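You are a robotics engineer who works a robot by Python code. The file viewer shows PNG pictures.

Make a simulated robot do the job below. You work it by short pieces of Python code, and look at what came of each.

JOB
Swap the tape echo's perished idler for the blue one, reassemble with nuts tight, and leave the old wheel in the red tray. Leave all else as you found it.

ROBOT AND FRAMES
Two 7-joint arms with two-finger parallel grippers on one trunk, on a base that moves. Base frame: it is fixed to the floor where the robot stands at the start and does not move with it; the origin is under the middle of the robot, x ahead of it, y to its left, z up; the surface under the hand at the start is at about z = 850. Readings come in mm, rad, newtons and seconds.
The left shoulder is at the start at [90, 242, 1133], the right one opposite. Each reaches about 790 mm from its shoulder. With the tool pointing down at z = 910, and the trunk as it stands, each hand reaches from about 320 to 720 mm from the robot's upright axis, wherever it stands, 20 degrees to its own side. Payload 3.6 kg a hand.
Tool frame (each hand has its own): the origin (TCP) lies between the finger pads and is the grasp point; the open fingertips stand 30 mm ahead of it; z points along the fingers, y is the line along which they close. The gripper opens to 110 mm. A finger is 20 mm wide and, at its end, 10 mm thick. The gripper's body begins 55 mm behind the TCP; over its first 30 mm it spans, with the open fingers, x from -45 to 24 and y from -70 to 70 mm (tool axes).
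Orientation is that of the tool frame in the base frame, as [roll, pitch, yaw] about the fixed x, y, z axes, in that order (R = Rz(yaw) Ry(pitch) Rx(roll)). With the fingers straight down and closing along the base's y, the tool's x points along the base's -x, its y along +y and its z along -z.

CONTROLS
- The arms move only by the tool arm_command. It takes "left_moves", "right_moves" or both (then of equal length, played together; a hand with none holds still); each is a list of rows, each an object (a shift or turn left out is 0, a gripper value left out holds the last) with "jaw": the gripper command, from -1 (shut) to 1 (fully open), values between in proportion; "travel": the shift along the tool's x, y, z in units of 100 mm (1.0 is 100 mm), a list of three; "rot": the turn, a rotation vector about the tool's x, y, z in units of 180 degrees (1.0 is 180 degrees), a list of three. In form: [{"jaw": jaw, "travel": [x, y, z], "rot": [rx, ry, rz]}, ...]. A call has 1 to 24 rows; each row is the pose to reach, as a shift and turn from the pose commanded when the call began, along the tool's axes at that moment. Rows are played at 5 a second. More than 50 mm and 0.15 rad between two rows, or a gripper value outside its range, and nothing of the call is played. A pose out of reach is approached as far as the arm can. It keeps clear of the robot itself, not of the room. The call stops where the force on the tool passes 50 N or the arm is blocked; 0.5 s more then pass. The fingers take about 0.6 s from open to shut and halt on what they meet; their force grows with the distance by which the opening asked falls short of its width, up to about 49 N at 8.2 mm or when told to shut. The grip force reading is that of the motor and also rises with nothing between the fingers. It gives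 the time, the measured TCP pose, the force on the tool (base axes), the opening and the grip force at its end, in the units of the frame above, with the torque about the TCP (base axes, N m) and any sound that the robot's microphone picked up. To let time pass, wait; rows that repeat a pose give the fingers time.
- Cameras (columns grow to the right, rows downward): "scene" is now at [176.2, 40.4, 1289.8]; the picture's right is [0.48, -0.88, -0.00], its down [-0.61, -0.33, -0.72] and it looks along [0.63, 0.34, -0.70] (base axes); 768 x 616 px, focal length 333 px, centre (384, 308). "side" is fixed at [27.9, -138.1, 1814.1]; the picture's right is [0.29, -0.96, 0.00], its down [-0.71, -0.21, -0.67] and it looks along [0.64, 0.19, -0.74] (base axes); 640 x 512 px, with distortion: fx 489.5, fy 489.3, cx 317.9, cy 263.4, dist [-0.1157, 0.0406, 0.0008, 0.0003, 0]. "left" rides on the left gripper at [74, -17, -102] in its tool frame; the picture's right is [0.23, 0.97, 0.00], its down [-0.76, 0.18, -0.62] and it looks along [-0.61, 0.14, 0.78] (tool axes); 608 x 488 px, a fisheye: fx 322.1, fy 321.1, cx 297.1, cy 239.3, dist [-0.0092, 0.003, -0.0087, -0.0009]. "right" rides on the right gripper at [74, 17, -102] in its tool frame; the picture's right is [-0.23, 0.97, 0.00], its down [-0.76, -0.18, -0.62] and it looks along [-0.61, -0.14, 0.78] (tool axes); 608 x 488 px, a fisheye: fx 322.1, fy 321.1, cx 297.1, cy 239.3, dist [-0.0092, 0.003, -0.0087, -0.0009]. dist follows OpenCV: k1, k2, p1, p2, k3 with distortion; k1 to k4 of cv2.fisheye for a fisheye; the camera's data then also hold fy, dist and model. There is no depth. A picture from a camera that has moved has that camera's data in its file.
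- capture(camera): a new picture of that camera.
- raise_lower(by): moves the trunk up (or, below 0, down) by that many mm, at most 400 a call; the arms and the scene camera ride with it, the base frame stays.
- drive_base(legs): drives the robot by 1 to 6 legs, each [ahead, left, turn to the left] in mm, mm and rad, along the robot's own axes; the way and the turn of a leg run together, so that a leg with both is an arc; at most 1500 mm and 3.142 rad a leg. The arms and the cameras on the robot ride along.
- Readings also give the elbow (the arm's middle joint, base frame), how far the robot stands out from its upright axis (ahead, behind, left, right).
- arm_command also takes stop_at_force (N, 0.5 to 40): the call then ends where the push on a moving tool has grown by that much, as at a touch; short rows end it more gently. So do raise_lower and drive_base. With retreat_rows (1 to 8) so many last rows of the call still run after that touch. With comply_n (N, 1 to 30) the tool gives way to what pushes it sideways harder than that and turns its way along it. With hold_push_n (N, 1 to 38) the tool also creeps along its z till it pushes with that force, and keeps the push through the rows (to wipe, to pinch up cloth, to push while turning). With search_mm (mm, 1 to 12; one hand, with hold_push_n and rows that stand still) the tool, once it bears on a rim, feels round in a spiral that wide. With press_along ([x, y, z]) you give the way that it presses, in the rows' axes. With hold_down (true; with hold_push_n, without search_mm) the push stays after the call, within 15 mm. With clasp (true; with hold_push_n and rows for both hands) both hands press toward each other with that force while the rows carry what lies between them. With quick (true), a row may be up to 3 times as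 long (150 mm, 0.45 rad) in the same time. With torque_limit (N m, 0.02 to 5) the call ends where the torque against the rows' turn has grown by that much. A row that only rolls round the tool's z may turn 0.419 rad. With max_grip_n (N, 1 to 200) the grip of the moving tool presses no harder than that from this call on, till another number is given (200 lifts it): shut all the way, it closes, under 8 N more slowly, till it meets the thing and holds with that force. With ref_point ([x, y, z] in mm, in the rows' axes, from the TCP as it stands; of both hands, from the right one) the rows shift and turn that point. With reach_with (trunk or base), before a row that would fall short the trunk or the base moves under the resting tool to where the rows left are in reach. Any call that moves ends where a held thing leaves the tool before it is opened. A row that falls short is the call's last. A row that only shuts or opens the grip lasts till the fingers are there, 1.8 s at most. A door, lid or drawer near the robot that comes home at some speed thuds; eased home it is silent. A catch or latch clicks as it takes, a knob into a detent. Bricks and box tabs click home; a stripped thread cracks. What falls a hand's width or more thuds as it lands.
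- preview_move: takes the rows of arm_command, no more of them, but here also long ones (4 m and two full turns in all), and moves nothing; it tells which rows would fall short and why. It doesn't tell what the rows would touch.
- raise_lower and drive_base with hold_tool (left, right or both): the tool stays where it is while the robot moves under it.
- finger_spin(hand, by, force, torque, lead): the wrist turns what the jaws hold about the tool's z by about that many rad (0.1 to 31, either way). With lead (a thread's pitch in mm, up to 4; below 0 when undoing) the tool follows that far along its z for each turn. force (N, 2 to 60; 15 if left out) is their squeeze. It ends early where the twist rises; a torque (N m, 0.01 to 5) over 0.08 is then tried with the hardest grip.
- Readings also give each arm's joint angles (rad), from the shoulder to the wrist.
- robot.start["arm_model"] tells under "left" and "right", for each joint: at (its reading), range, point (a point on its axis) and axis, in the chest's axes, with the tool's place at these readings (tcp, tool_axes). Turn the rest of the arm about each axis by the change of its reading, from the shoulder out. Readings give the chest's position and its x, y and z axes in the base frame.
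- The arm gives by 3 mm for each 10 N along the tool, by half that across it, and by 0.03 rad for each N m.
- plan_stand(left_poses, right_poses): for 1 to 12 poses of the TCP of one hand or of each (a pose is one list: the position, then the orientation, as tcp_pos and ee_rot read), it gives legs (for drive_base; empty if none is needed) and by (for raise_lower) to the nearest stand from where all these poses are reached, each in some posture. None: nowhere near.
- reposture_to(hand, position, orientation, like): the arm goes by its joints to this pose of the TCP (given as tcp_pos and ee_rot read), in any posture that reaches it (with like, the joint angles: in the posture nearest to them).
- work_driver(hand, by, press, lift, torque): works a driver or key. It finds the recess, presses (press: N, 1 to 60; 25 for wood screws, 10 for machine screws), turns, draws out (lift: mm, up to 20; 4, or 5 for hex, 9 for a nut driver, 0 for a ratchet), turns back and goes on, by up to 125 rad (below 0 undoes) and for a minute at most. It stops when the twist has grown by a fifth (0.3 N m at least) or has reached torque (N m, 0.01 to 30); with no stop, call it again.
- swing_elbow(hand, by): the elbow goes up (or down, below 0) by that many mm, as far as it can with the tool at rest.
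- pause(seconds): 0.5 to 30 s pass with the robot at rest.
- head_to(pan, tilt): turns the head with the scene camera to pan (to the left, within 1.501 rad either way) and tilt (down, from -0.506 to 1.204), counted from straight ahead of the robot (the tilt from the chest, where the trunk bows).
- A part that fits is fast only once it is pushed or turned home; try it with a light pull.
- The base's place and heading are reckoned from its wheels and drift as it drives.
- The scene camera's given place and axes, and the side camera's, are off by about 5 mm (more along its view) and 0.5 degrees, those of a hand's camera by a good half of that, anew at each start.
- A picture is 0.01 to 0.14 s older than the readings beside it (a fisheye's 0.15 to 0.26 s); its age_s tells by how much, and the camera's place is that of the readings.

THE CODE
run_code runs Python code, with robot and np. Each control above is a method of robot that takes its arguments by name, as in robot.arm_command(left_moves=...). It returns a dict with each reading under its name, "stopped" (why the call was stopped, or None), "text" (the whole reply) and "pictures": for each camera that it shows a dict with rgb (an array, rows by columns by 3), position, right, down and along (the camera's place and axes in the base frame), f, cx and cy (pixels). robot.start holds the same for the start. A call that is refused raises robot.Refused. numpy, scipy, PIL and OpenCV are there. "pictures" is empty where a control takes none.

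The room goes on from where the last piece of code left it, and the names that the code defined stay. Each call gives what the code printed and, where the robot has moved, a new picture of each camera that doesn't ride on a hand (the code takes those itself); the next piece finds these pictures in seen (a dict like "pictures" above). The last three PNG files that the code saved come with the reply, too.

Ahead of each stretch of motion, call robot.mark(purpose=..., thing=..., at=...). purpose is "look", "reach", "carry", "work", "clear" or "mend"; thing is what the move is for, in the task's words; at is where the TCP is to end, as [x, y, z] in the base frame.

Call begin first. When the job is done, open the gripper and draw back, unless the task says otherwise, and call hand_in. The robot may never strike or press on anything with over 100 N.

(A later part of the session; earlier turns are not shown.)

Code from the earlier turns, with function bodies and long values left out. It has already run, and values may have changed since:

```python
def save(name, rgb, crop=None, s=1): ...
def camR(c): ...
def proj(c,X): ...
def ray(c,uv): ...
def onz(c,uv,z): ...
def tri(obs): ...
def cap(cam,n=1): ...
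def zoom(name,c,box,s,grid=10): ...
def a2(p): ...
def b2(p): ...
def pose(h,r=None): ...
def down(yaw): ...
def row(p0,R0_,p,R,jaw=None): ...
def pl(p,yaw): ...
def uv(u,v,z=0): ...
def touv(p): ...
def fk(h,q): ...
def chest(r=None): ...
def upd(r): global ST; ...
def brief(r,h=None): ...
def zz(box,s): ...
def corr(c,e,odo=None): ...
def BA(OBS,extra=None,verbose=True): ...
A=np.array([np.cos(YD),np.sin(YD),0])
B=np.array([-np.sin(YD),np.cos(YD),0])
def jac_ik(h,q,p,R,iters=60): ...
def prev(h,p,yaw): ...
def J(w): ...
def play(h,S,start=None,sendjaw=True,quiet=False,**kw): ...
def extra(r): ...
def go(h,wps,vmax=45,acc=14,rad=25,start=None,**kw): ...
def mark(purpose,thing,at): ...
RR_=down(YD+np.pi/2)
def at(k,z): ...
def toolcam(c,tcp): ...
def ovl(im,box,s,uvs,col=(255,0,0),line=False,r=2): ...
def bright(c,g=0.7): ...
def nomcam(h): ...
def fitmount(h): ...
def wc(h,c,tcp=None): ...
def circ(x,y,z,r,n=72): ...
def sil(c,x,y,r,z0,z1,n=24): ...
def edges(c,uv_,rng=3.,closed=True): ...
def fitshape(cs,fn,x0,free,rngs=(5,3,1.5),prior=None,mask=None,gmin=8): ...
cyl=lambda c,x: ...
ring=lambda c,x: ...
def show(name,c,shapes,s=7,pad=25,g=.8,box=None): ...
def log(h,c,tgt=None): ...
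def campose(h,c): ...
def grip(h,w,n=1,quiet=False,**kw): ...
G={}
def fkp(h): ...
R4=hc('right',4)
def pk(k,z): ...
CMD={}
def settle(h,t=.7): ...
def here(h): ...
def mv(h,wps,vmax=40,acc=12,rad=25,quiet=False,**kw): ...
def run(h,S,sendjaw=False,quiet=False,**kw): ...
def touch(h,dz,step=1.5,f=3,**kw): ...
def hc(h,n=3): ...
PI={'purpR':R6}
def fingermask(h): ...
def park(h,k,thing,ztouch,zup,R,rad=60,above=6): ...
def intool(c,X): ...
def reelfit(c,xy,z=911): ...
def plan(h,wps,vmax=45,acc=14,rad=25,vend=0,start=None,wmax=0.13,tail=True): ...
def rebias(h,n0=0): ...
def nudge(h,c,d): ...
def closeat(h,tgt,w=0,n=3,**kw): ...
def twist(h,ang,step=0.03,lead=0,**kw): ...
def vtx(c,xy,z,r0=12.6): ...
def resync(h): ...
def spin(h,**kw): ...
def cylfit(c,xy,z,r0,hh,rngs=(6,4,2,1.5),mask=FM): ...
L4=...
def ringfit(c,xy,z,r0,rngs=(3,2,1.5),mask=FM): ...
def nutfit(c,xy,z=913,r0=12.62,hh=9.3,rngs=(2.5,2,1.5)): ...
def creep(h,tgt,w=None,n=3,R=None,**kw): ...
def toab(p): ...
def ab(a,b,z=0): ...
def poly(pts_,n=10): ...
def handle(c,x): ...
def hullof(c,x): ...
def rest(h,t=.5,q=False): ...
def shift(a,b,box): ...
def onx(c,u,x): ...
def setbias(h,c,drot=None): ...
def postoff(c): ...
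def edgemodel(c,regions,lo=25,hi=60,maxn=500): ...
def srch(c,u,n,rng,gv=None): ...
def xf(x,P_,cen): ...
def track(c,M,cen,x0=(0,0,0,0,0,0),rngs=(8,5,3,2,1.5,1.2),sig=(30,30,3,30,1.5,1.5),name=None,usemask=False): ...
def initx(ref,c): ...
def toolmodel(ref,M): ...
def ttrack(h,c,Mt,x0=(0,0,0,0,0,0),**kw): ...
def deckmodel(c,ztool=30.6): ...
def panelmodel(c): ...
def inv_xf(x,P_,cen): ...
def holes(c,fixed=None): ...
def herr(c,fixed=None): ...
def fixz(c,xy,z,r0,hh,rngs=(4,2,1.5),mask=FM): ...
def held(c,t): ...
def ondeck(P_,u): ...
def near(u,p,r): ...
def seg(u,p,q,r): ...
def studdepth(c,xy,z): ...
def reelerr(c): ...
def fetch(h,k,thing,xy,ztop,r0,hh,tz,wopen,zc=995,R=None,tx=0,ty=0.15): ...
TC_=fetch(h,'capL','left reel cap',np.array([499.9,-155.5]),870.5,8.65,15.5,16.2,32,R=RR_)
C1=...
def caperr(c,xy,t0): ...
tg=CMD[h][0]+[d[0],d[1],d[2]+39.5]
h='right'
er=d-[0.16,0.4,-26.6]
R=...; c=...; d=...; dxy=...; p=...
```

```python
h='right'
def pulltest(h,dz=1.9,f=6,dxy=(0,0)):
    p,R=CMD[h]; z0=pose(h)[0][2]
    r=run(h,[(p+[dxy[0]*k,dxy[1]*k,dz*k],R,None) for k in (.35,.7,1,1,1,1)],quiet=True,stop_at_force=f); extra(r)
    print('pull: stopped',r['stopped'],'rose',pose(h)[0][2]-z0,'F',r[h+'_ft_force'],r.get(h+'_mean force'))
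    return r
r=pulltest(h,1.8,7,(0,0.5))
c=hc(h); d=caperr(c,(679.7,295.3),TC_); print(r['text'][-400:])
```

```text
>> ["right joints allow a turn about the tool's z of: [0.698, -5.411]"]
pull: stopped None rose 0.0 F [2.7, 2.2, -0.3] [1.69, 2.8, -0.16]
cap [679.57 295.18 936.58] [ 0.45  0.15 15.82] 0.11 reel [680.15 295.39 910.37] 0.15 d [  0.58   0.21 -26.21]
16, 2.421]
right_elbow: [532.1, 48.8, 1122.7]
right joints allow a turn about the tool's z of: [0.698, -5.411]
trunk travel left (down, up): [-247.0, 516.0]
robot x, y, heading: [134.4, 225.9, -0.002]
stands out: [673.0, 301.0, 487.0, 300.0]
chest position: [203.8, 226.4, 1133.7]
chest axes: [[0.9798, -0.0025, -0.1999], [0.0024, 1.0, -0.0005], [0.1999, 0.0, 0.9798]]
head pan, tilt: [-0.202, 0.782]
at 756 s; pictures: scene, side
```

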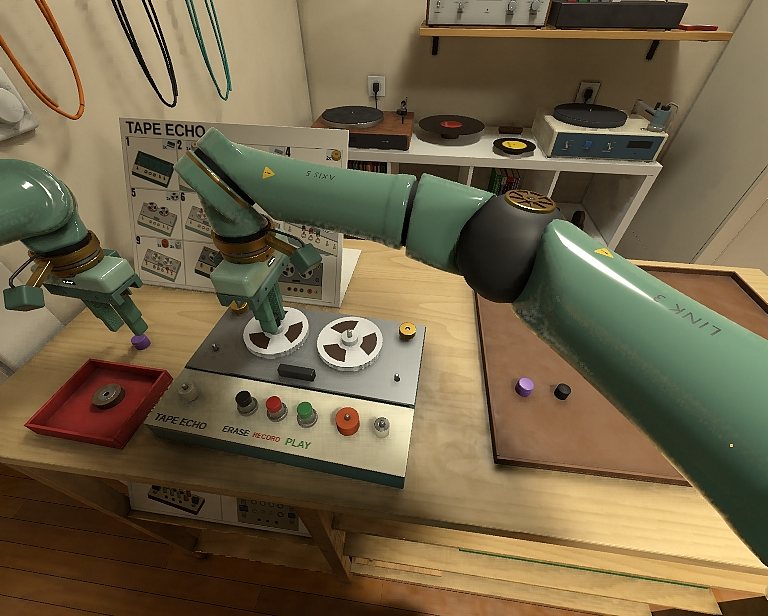

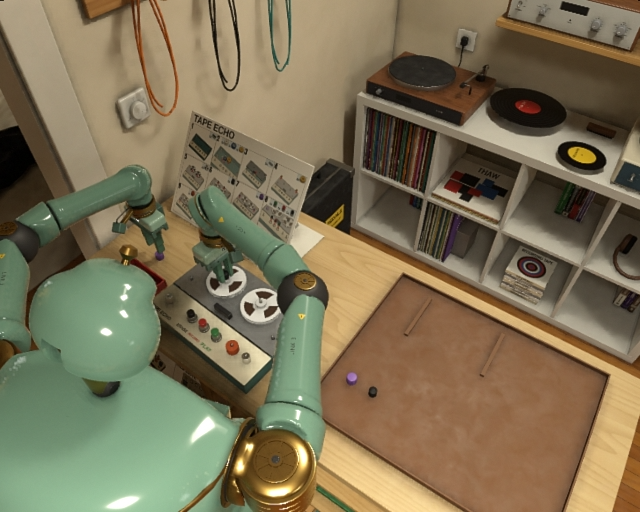

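```python
h='right'
r=pulltest(h,1.4,3.5,(0.3,0.4))
c=hc(h); d=caperr(c,(679.7,295.3),TC_)
```

```text
>> ["right joints allow a turn about the tool's z of: [0.698, -5.411]", "stopped in row 4 (right hand): the force on the tool changed by as much as was asked; the commanded pose now lies on the row's line, as far along as the tool got"]
pull: stopped stopped in row 4 (right hand): the force on the tool changed by as much as was asked; the commanded pose now lies on the row's line, as far along as the tool got rose 0.0 F [1.3, 2.5, -1.1] None
cap [679.62 295.22 936.45] [ 0.39  0.13 15.95] 0.15 reel [680.16 295.37 910.38] 0.17 d [  0.54   0.14 -26.07]
at 758 s; pictures: scene, side
```

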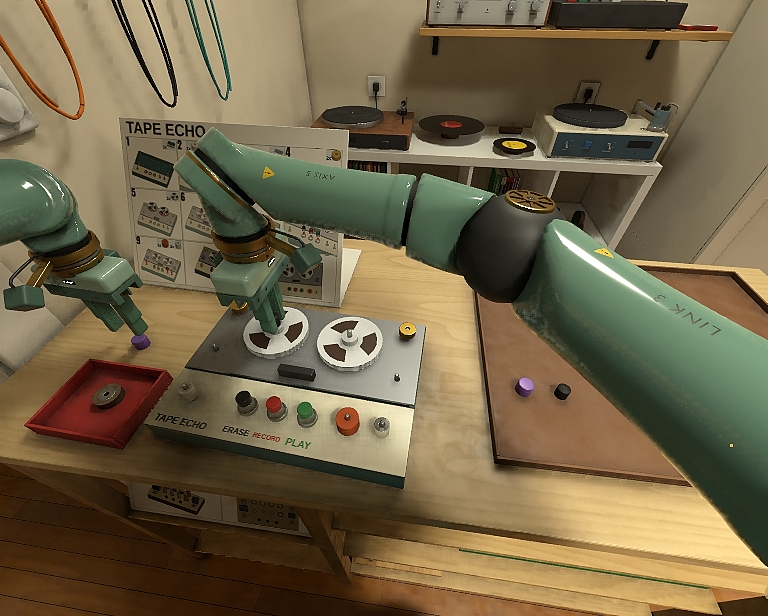

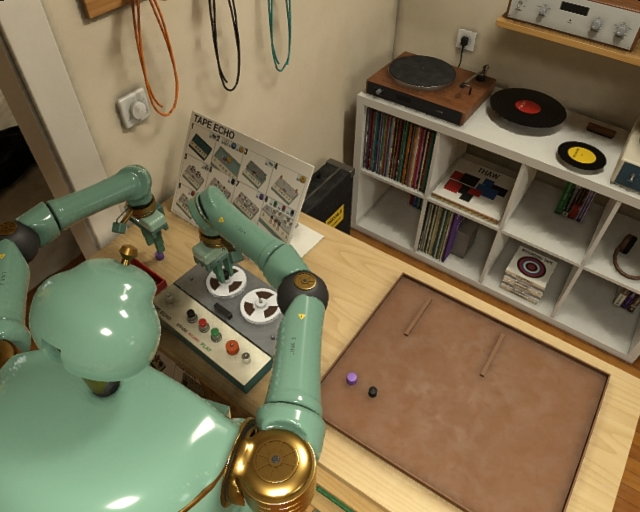

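```python
h='right'
G['capL2']=c
p,R=CMD[h]
mark('clear','left reel cap',[p[0],p[1],995])
r=grip(h,30,n=2,quiet=True); extra(r)
TC_=fetch(h,'capR','right reel cap',np.array([519.2,-103.5]),871,8.65,15.5,16.2,31,zc=1000,R=RR_)
if TC_ is not None:
    p,R=CMD[h]; mark('carry','right reel cap',[635.3,187.6,953])
    r=mv(h,[(np.r_[p[:2],995],),([636.0,188.6,995],RR_),([636.0,188.6,973],)],vmax=45,acc=12,rad=[60,14]); rest(h)
    c=hc(h); C1=c; d=caperr(c,(635.3,187.6),TC_)
    save('b.png',zoom(None,bright(c,.9),(250,120,350,240),7))
```

```text
>> ["right joints allow a turn about the tool's z of: [0.698, -5.411]"]
seen [ 518.22 -104.12  870.37] [-0.91 -0.36 37.63] 0.14842925476362873 | [ 518.04 -104.39  871.  ] [-0.59 -0.29 37.  ] 0.16565561606178253
t=765.0 stopped=None
 right p=[ 519.2 -104.7  888.3] rpy=[3.138, 0.001, -1.966] F=[-0.8, -0.3, -0.5] T=[-0.02, 0.0, 0.02] open=16.9 g=49.0 q=[1.489, 1.337, -1.449, 2.241, -2.276, 1.799, 2.306]
  >> ["right joints allow a turn about the tool's z of: [0.698, -5.411]"]
held [ 519.26 -103.97  871.25] [-1.17  0.24 16.98] 0.171720694900707
t=768.9 stopped=None
 right p=[635.8 188.3 972.3] rpy=[3.138, 0.001, -1.966] F=[0.6, 0.1, -0.8] T=[-0.04, -0.03, 0.01] open=16.9 g=49.3 q=[1.723, 0.291, -1.414, 1.59, -2.34, 2.121, 2.525]
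  >> ["right joints allow a turn about the tool's z of: [0.698, -5.585]"]
  cmd [636.  188.6 973. ] read-cmd [-0.2 -0.3 -0.7] cam-cmd [-0.85 -0.37 -1.59] rot [3.66 2.66 1.47]
rest 769.4 [-0.2 -0.3 -0.5] [3.138, 0.001, -1.965] F [-0.08, 0.17, 0.45] T [-0.01, 0.02, 0.0]
cap [635.67 189.56 954.91] [-1.22  0.27 17.11] 0.19 reel [636.01 188.55 910.29] 0.15 d [  0.34  -1.01 -44.62]
at 769 s; pictures: scene, side, a.png, b.png
```

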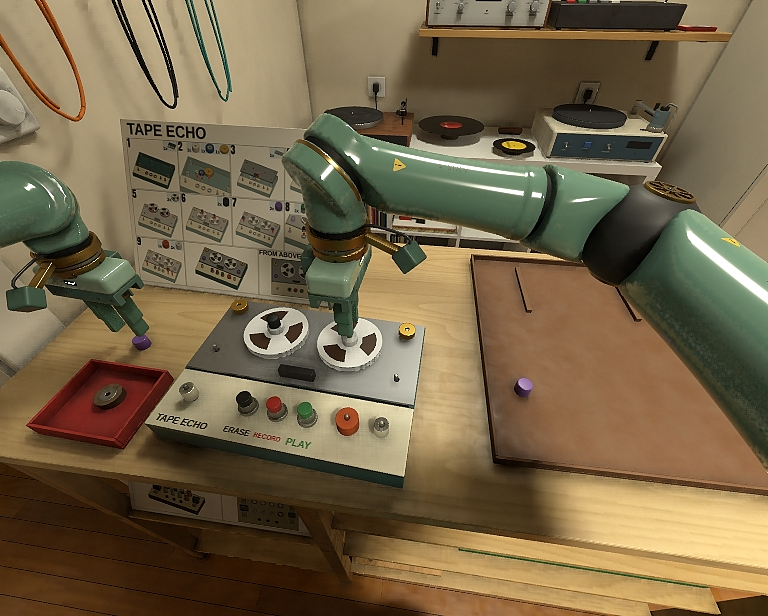

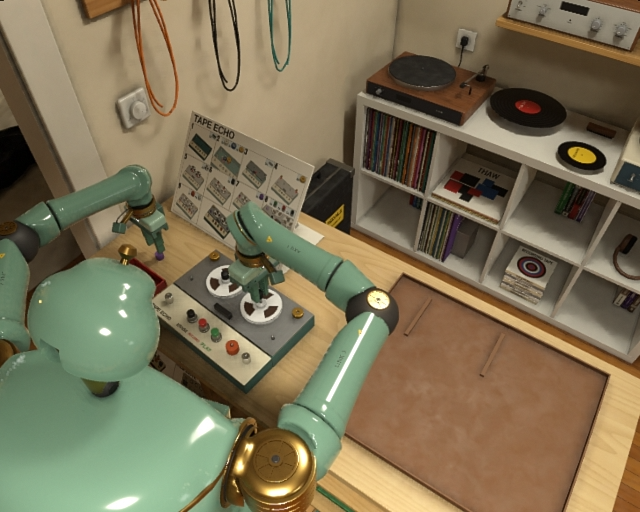

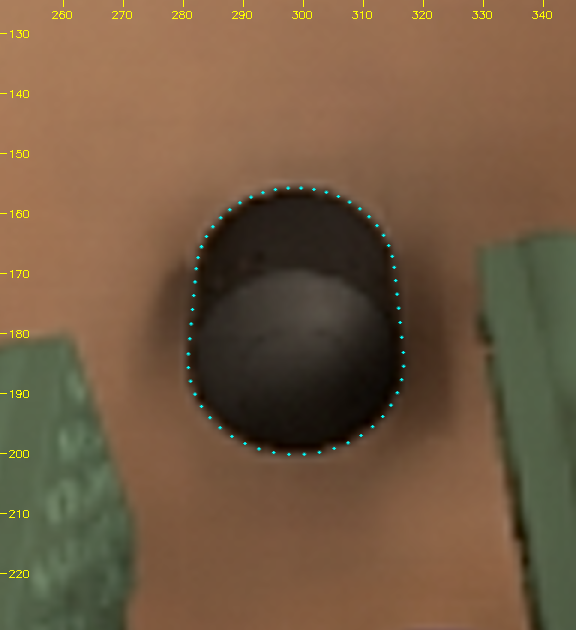

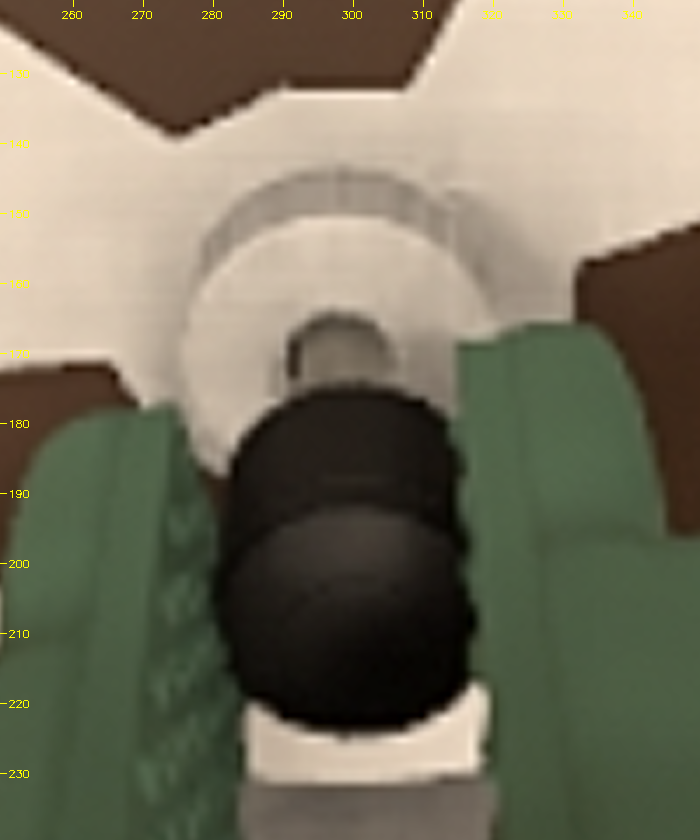

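```python
h='right'
ref=np.array([0.35,0.25,-26.3]); er=d-ref
p,R=CMD[h]; dxy=np.r_[er[:2],0]*0.9
r=run(h,[(p+dxy*k+[0,0,-5.2*k],R,None) for k in (.4,.8,1)],quiet=True); rest(h,q=True)
c=hc(h); d=caperr(c,(635.3,187.6),TC_); er=d-ref; print(er)
if np.hypot(*er[:2])<1.6:
    mark('work','right reel cap',[635.3,187.6,953.5])
    p,R=CMD[h]; dxy=np.r_[er[:2],0]*0.7; D=-er[2]
    zs=np.r_[np.arange(.8,D-2,1.3),D-1.5,D-.5,D+.5,D+1.5,D+2.2]
    r=run(h,[(p+dxy*min(1,(i+1)/2)+[0,0,-z],R,None) for i,z in enumerate(zs)],stop_at_force=10); rest(h)
    c=hc(h); d=caperr(c,(635.3,187.6),TC_)
save('a.png',np.hstack([zoom(None,bright(k,.9),(250,130,350,240),7) for k in (c,G['capR'])]))
```

```text
cap [635.84 186.98 950.68] [-0.84  0.35 16.58] 0.19 reel [636.99 188.46 910.47] 0.18 d [  1.15   1.48 -40.21]
[  0.8    1.23 -13.91]
t=773.9 stopped=None
 right p=[635.6 187.5 955.2] rpy=[3.141, 0.005, -1.964] F=[0.7, -3.1, 6.1] T=[-0.08, -0.07, 0.02] open=16.9 g=48.8 q=[1.684, 0.297, -1.424, 1.599, -2.36, 2.089, 2.543]
  >> ["right joints allow a turn about the tool's z of: [0.698, -5.76]", 'heard: snap']
  cmd [636.55 188.32 951.69] read-cmd [-0.95 -0.82  3.51] cam-cmd [-1.55 -1.86  2.57] rot [ 2.83  0.37 -0.5 ]
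rest 774.4 [-0.95 -0.82  3.51] [3.141, 0.005, -1.964] F [0.39, -1.45, 6.18] T [-0.08, 0.0, 0.02]
cap [635.69 188.35 937.5 ] [-1.34  0.16 17.24] 0.22 reel [636.17 188.69 911.43] 0.13 d [  0.48   0.33 -26.07]
at 774 s; pictures: scene, side, a.png
```

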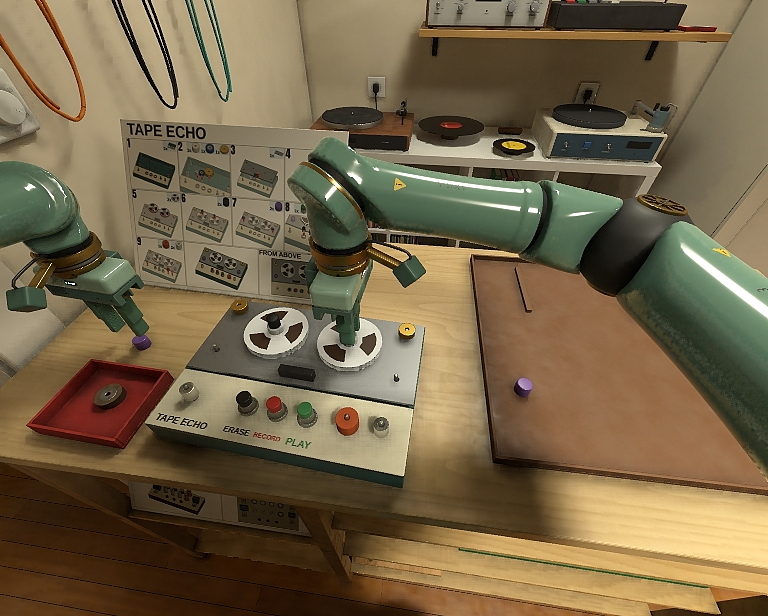

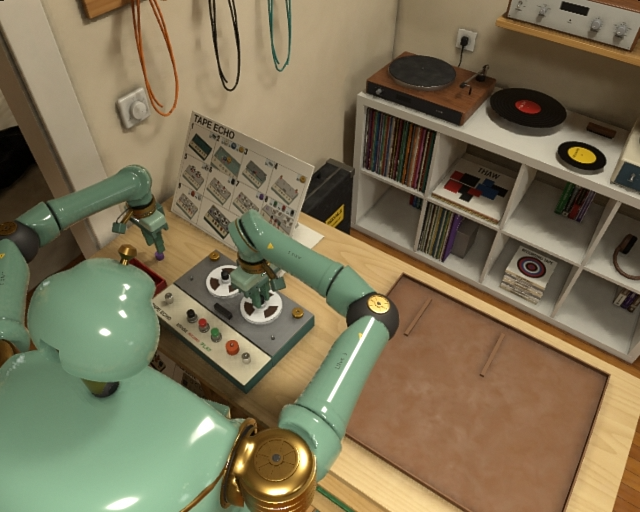

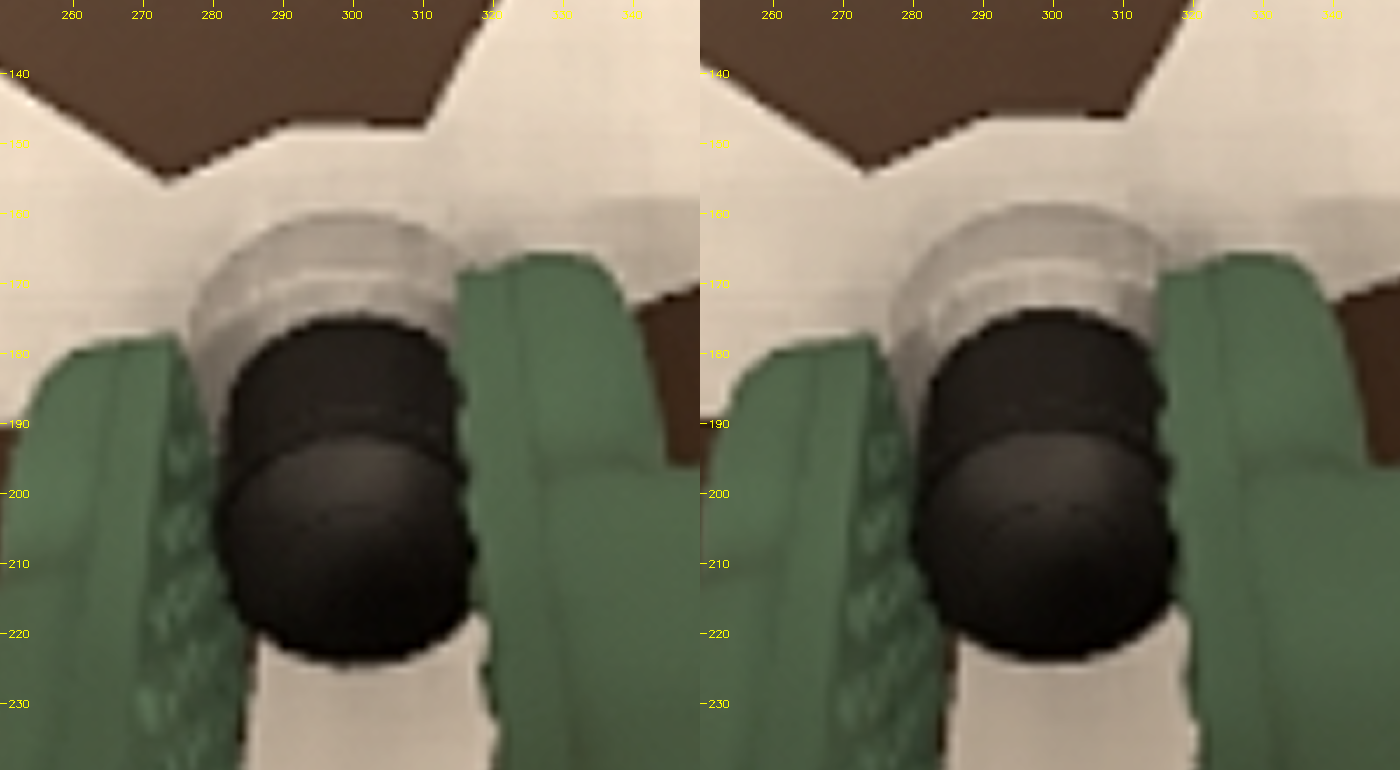

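```python
h='right'
def pull2(h,f0,dz):
    p,R=CMD[h]; z0=pose(h)[0][2]
    zs=[dz*.35,dz*.6,dz*.75,dz*.88,dz,dz,dz,dz]
    r=run(h,[(p+[0,0,z],R,None) for z in zs],quiet=True,stop_at_force=f0+3.2); extra(r)
    print('pull: stopped',r['stopped'],'rose',pose(h)[0][2]-z0,'F',r[h+'_ft_force'],r.get(h+'_mean force'))
    return r
r=pull2(h,6.2,4.8)
c=hc(h); d=caperr(c,(635.3,187.6),TC_)
for k in ('purpR','purpL'):
    Xc,tc,e=cylfit(PI[k],PI[k]['tcp'][0][:2],PI[k]['tcp'][0][2]-19,11.2,15,rngs=(3,2,1.5)); Xg,tg_,eg=cylfit(G[k],G[k]['tcp'][0][:2],914.5,11.2,15,rngs=(3,2,1.5)); print(k,Xc,tc,e,'|',Xg,tg_,eg)
print(R4['tcp'][0] if 'tcp' in R4 else None, L4['tcp'][0] if 'tcp' in L4 else None)
save('a.png',np.hstack([bright(k,.9)['rgb'][:330] for k in (R4,G['purpR'])]),None,1.4)
save('b.png',np.hstack([bright(k,.9)['rgb'][:330] for k in (L4,G['purpL'])]),None,1.4)
```

```text
>> ["right joints allow a turn about the tool's z of: [0.698, -5.76]"]
pull: stopped None rose 0.0 F [-1.1, -0.2, -9.1] [0.21, -0.72, -6.79]
cap [635.57 188.46 937.14] [-1.32  0.19 17.22] 0.21 reel [636.04 188.81 911.03] 0.17 d [  0.47   0.35 -26.12]
purpR [537.7  -52.98 868.56] [ 0.28 -0.09 18.81] 0.2640491753145949 | [563.18 133.7  915.09] [ 0.67  0.07 17.8 ] 0.17137027691539727
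purpL [746.78 529.83 864.41] [ 0.84  0.24 18.71] 0.24343927508201602 | [666.52 385.94 916.35] [ 1.72  0.11 17.41] 0.19028146581419003
[564.36 135.26 974.21] [667.44 386.48 970.85]
at 776 s; pictures: scene, side, a.png, b.png
```

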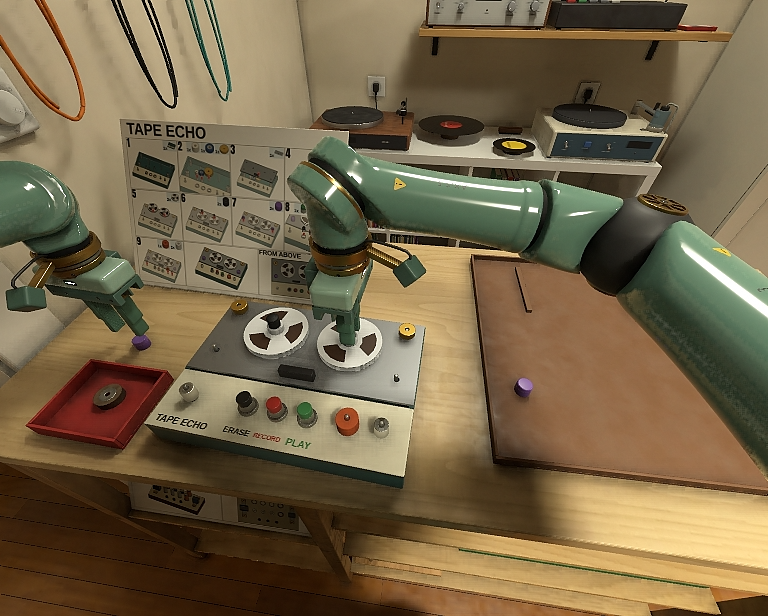

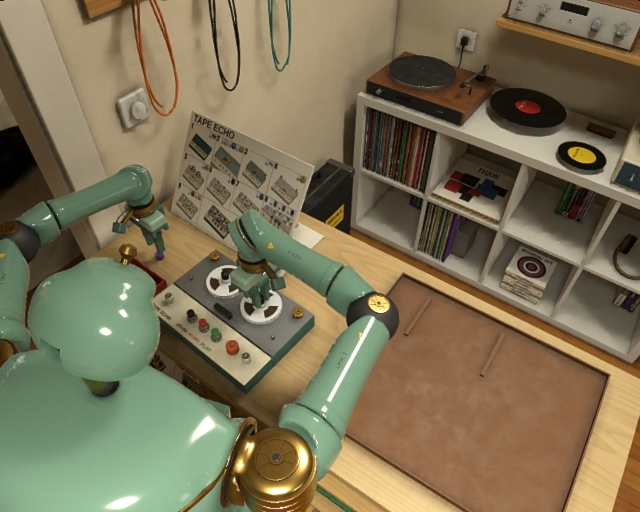

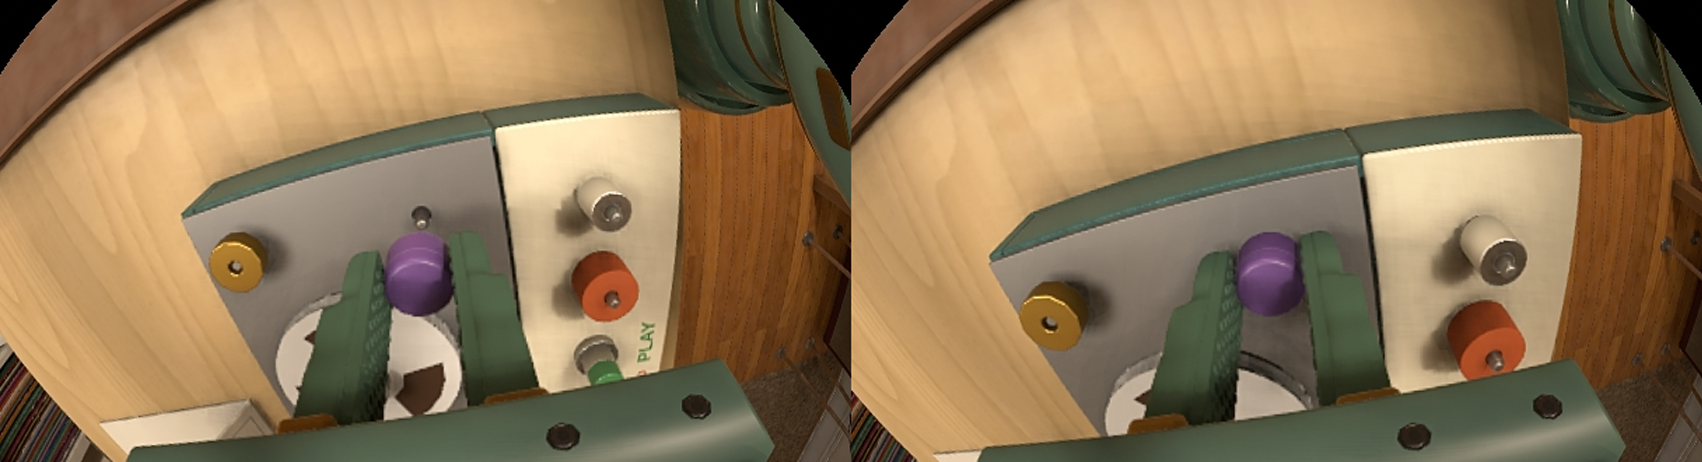

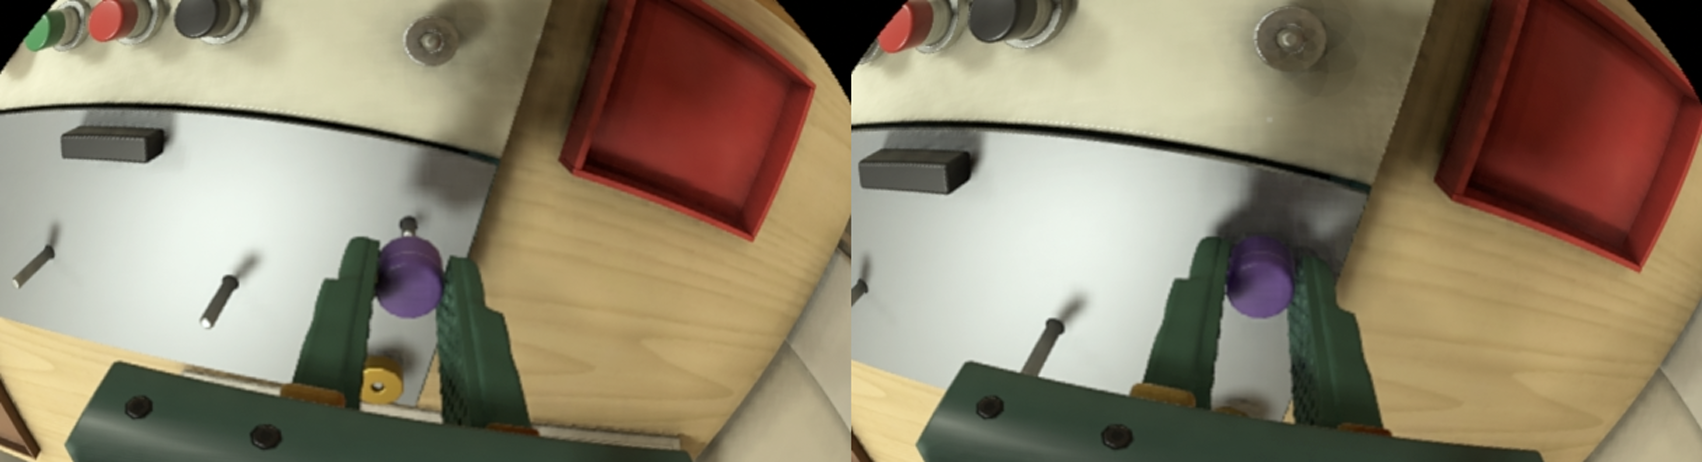

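```python
h='right'
G['capR2']=c
p,R=CMD[h]
mark('clear','right reel cap',[p[0],p[1],995])
r=run(h,[(p+[0,0,-1.8],R,J(20)),(p+[0,0,-1.8],R,J(30)),(p+[0,0,-1.2],R,J(30))],True,quiet=True); extra(r); print(r['right_ft_force'],r['right_opening'])
c=hc(h); caperr(c,(635.3,187.6),TC_)
TK=fetch(h,'purpR','right purple knob',np.array([537.7,-52.8]),868.8,11.2,15,18.3,35,zc=997,R=RR_,tx=0.3,ty=0)
if TK is not None:
    p,R=CMD[h]; mark('carry','right purple knob',[563.8,134.3,933])
    r=mv(h,[(np.r_[p[:2],980],),([564.2,135.0,983],RR_),([564.2,135.0,975],)],vmax=40,acc=12,rad=[55,8]); rest(h)
    c=hc(h); K1=c; pn=held(c,TK); X,t,e=cylfit(c,pn[:2],pn[2],11.2,15,rngs=(2,1.5)); print(X,t,e)
    save('b.png',np.hstack([zoom(None,bright(k,.9),(265,130,335,235),9) for k in (c,R4)]))
```

```text
>> ["right joints allow a turn about the tool's z of: [0.698, -5.76]"]
[-0.7, 0.6, 1.0] 29.6
cap [635.44 188.46 937.71] [-1.81  0.55 17.6 ] 0.2 reel [635.91 188.84 911.39] 0.11 d [  0.47   0.38 -26.32]
seen [537.7  -51.76 868.41] [-1.5  -0.12 41.36] 0.2963635971785924 | [537.59 -51.91 868.8 ] [-1.32 -0.08 40.97] 0.26765479355436644
t=782.9 stopped=None
 right p=[538.8 -51.2 886.8] rpy=[3.139, 0.001, -1.965] F=[0.3, -0.3, -0.7] T=[0.01, 0.01, 0.03] open=22.0 g=49.2 q=[1.452, 1.141, -1.403, 2.201, -2.344, 1.88, 2.41]
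  >> ["right joints allow a turn about the tool's z of: [1.047, -5.585]"]
held [537.93 -53.15 870.28] [ 0.91  0.28 16.2 ] 0.1919978303583828
t=786.3 stopped=None
 right p=[561.7 133.6 974.4] rpy=[3.14, 0.002, -1.965] F=[-0.9, 1.0, -0.5] T=[-0.03, 0.0, 0.03] open=22.0 g=49.2 q=[1.7, 0.522, -1.374, 2.005, -2.314, 2.162, 2.688]
  >> ["right joints allow a turn about the tool's z of: [0.698, -5.934]"]
  cmd [564.2 135.  975. ] read-cmd [-2.5 -1.4 -0.6] cam-cmd [-1.58 -2.88 -0.97] rot [ 3.01 -1.16  0.32]
rest 786.8 [-1.6 -0.6  0.1] [3.14, 0.002, -1.965] F [0.35, -0.15, -0.17] T [0.01, 0.02, 0.01]
[561.38 132.61 959.57] [ 1.54  0.55 15.06] 0.3032989441567047
at 787 s; pictures: scene, side, a.png, b.png
```

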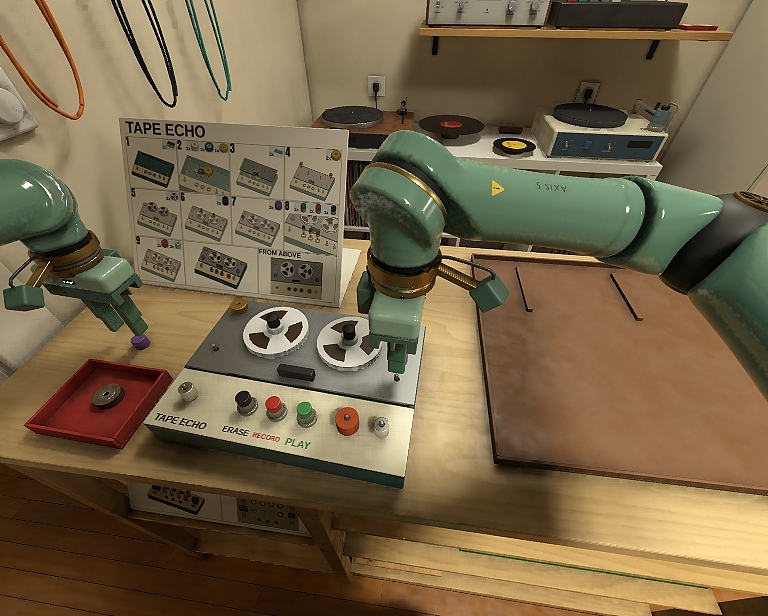

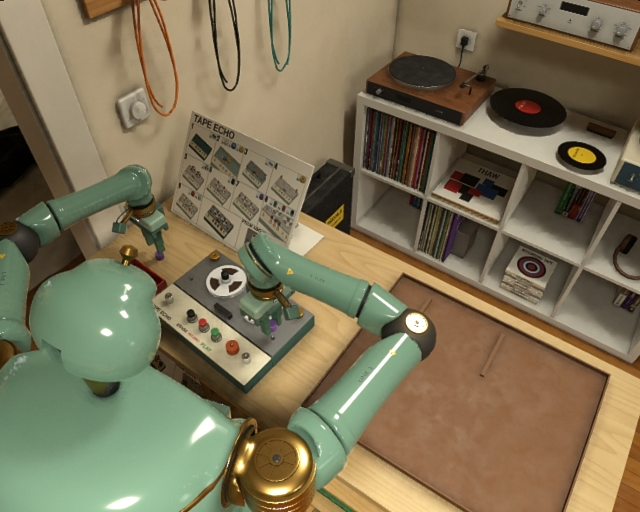

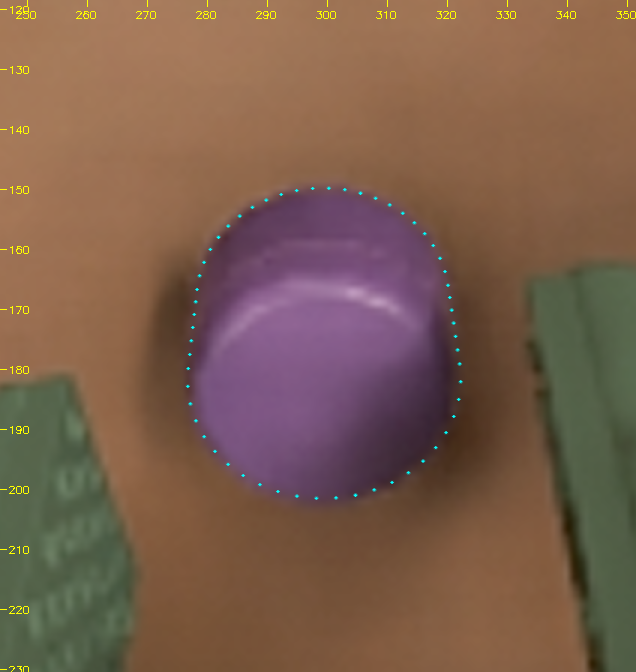

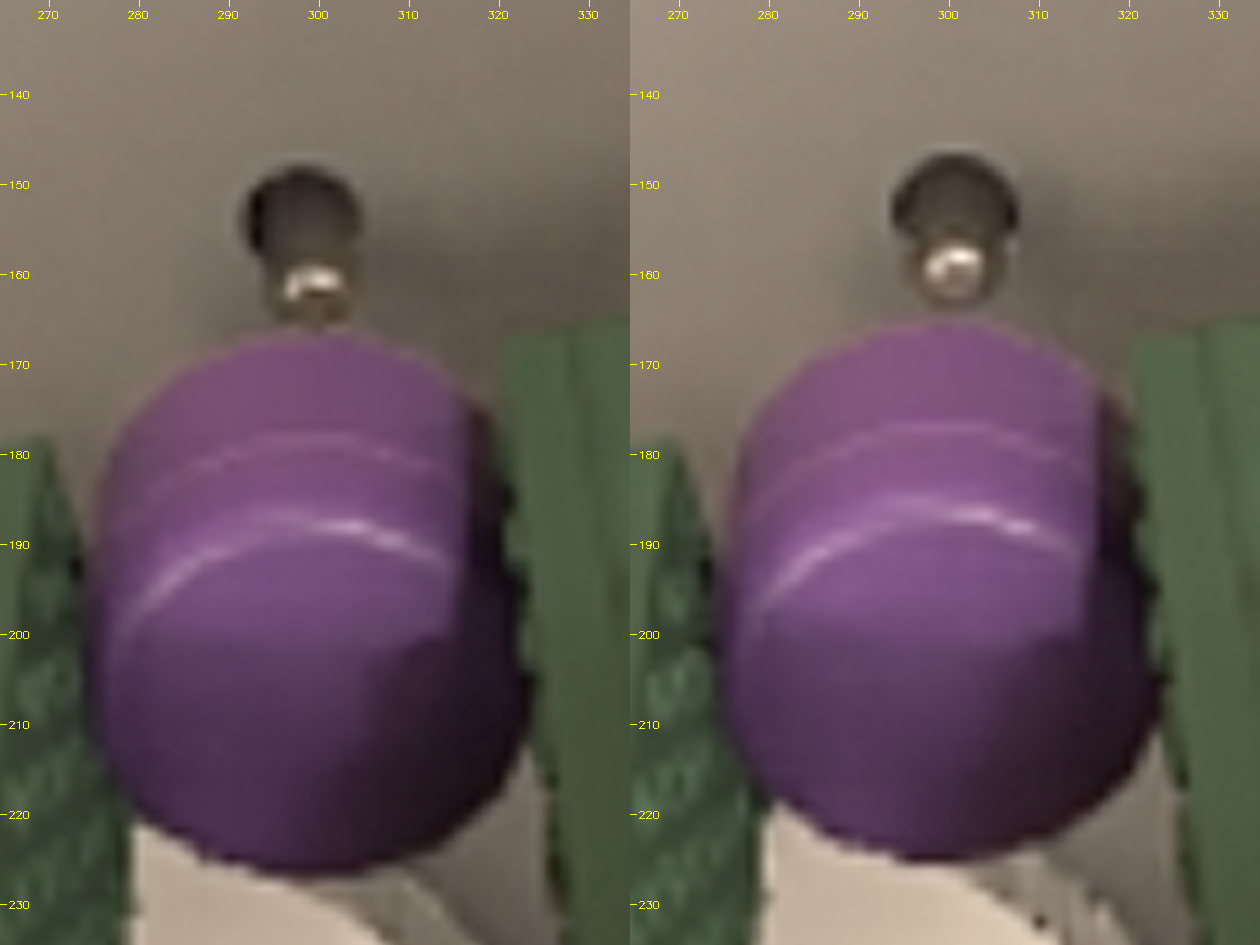

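```python
h='right'
save('b.png',zoom(None,bright(K1,.9),(100,40,520,280),3,20))
def abf(P_): return P_@A,P_@B
def panelR(P_,u):
    a,b=abf(P_); return (u[:,0]>345)&(u[:,0]<495)&(u[:,1]>70)&(u[:,1]<262)
Pp=onz(K1,np.array([[355,93.],[484,80],[367,200],[476,240]]),898.7); print(np.c_[abf(Pp)])
```

```text
[[429.41 311.64]
 [349.53 311.65]
 [431.51 382.21]
 [346.87 435.73]]
at 787 s; pictures: b.png
```

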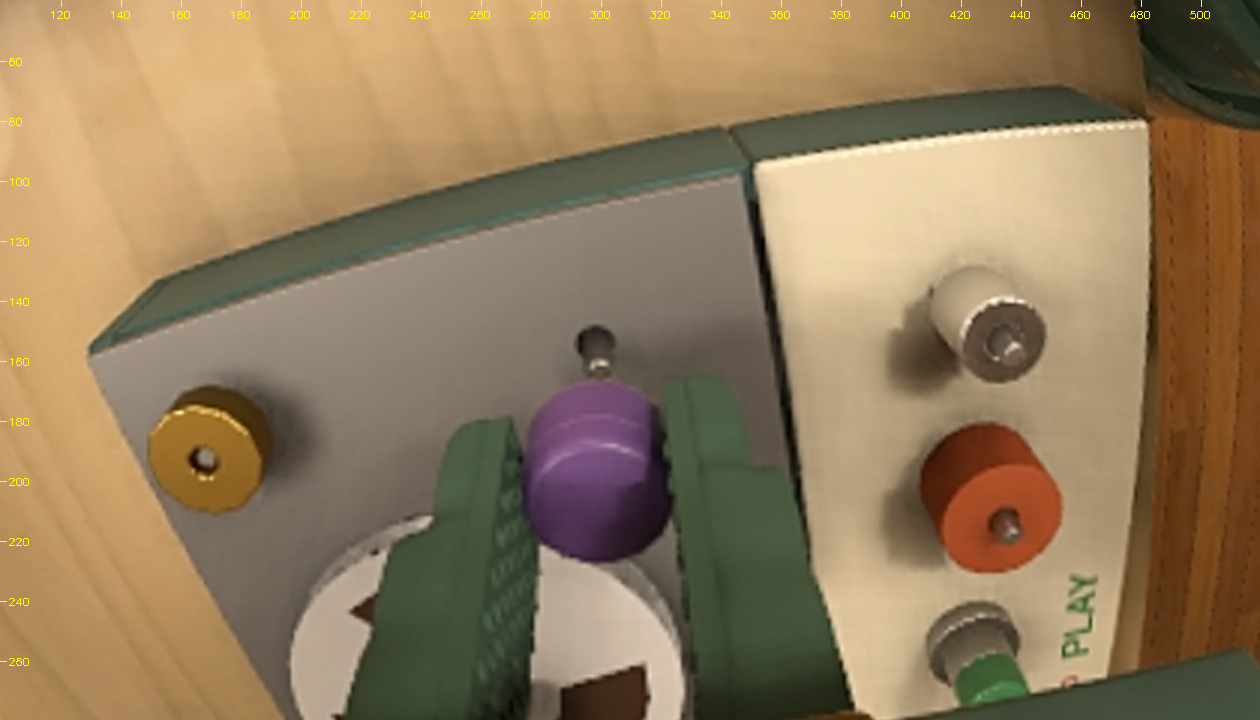

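```python
h='right'
MK=edgemodel(K1,[(898.7,lambda P_,u: seg(u,(355,93),(420,85),2.2)|seg(u,(420,85),(480,80),2.2)|seg(u,(482.5,84),(481,160),2.2)|seg(u,(481,160),(470,262),2.5)|seg(u,(353,100),(367,200),1.6)|((u[:,0]>452)&(u[:,0]<468)&(u[:,1]>228)&(u[:,1]<262))),
                 (898.7,lambda P_,u: seg(u,(133,158),(240,121),2.2)|seg(u,(240,121),(345,98),2.2)|seg(u,(130,162),(190,275),2.2)),
                 (911,lambda P_,u: near(u,(168,192.5),5))],lo=15,hi=40)
cen=np.array([563.8,134.3,910.])
TG=np.array([0.3,0,18.7]); TK=np.array([0.2,0,17.9])
x,q=track(G['purpR'],MK,cen,rngs=(5,3,2,1.5,1.2),sig=(3,3,1.5,4,2,2),name='a.png'); print(x,q)
SEAT=inv_xf(x,held(G['purpR'],TG)[None],cen)[0]; print('seat',SEAT,'err',SEAT-held(K1,TK))
for z in (905,907,909,911): print(z,onz(K1,np.array([[299.3,162.3]]),z))
print('hole',onz(K1,np.array([[298,154.2]]),898.7))
```

```text
[ 0.28 -0.81 -1.37  1.7  -6.36 -1.66] (0.32, 0.76, 769)
seat [563.12 134.79 915.57] err [  0.73   1.14 -41.17]
905 [[564.34 137.04 905.  ]]
907 [[563.81 136.27 907.  ]]
909 [[563.28 135.51 909.  ]]
911 [[562.75 134.74 911.  ]]
hole [[563.55 134.69 898.7 ]]
at 787 s; pictures: a.png
```

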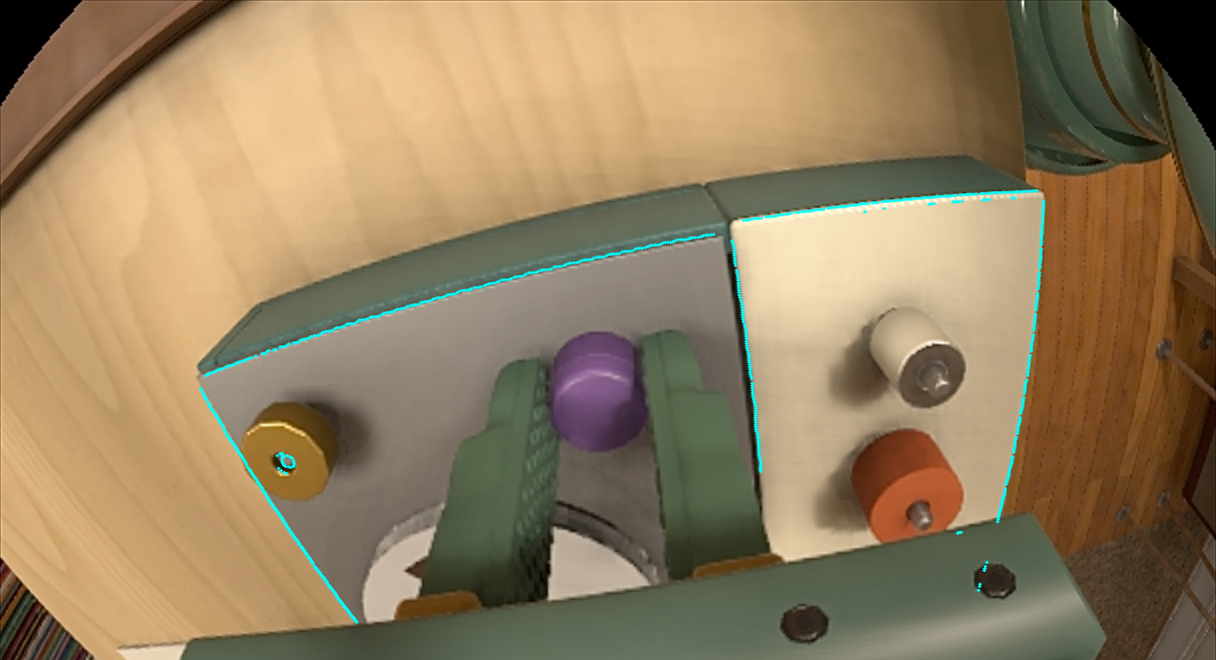

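```python
h='right'
SEAT=np.array([563.1,135.1,915.2])
def knoberr(c,M,cen,seat,t):
    x,q=track(c,M,cen,rngs=(4,3,2,1.5,1.2),sig=(3,3,1.5,4,2,2)); er=xf(x,seat[None],cen)[0]-held(c,t); print('trk',x,q,'err',er); return er
er=SEAT-held(K1,TK)
tg=CMD[h][0]+[er[0],er[1],er[2]+14]
r=mv(h,[(tg+[0,0,10],),(tg,)],vmax=12,acc=6,rad=4,quiet=True); rest(h,q=True)
c=hc(h); er=knoberr(c,MK,cen,SEAT,TK)
if np.hypot(*er[:2])>1.1:
    p,R=CMD[h]; dxy=np.r_[er[:2],0]*0.75; dz=max(0.5,-er[2]-12.5)
    r=run(h,[(p+dxy*k+[0,0,-dz*k],R,None) for k in (.6,1)],quiet=True); rest(h,q=True)
    c=hc(h); er=knoberr(c,MK,cen,SEAT,TK)
if np.hypot(*er[:2])<1.4:
    mark('work','right purple knob',[563.8,134.3,933])
    p,R=CMD[h]; dxy=np.r_[er[:2],0]*0.7; D=-er[2]
    zs=np.r_[np.arange(.8,D-2,1.3),D-1.5,D-.5,D+.5,D+1.5,D+2.2]
    r=run(h,[(p+dxy*min(1,(i+1)/2)+[0,0,-z],R,None) for i,z in enumerate(zs)],stop_at_force=10); rest(h)
    c=hc(h); er=knoberr(c,MK,cen,SEAT,TK)
save('a.png',np.hstack([zoom(None,bright(k,.9),(120,80,440,280),3,0) for k in (c,G['purpR'])]))
```

```text
trk [ 0.76 -1.27 -0.28 -0.25 -1.   -2.84] (0.14, 0.97, 842) err [ -0.24  -0.08 -14.38]
t=791.8 stopped=None
 right p=[564.2 135.  932.1] rpy=[3.14, 0.004, -1.965] F=[1.4, 2.3, 5.9] T=[-0.02, 0.03, 0.07] open=22.0 g=49.2 q=[1.609, 0.522, -1.414, 2.004, -2.379, 2.091, 2.716]
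  >> ["right joints allow a turn about the tool's z of: [0.524, -5.934]", 'heard: snap']
  cmd [564.74 136.4  930.88] read-cmd [-0.54 -1.4   1.22] cam-cmd [-0.17 -1.58 -0.09] rot [3.65 0.72 1.2 ]
rest 792.3 [-0.64 -1.4   1.22] [3.14, 0.004, -1.965] F [1.42, 1.74, 6.47] T [0.01, 0.07, 0.01]
trk [ 0.98 -0.6  -1.34  0.71 -1.26 -3.66] (0.17, 0.95, 761) err [-0.15 -0.29  0.3 ]
at 792 s; pictures: scene, side, a.png
```

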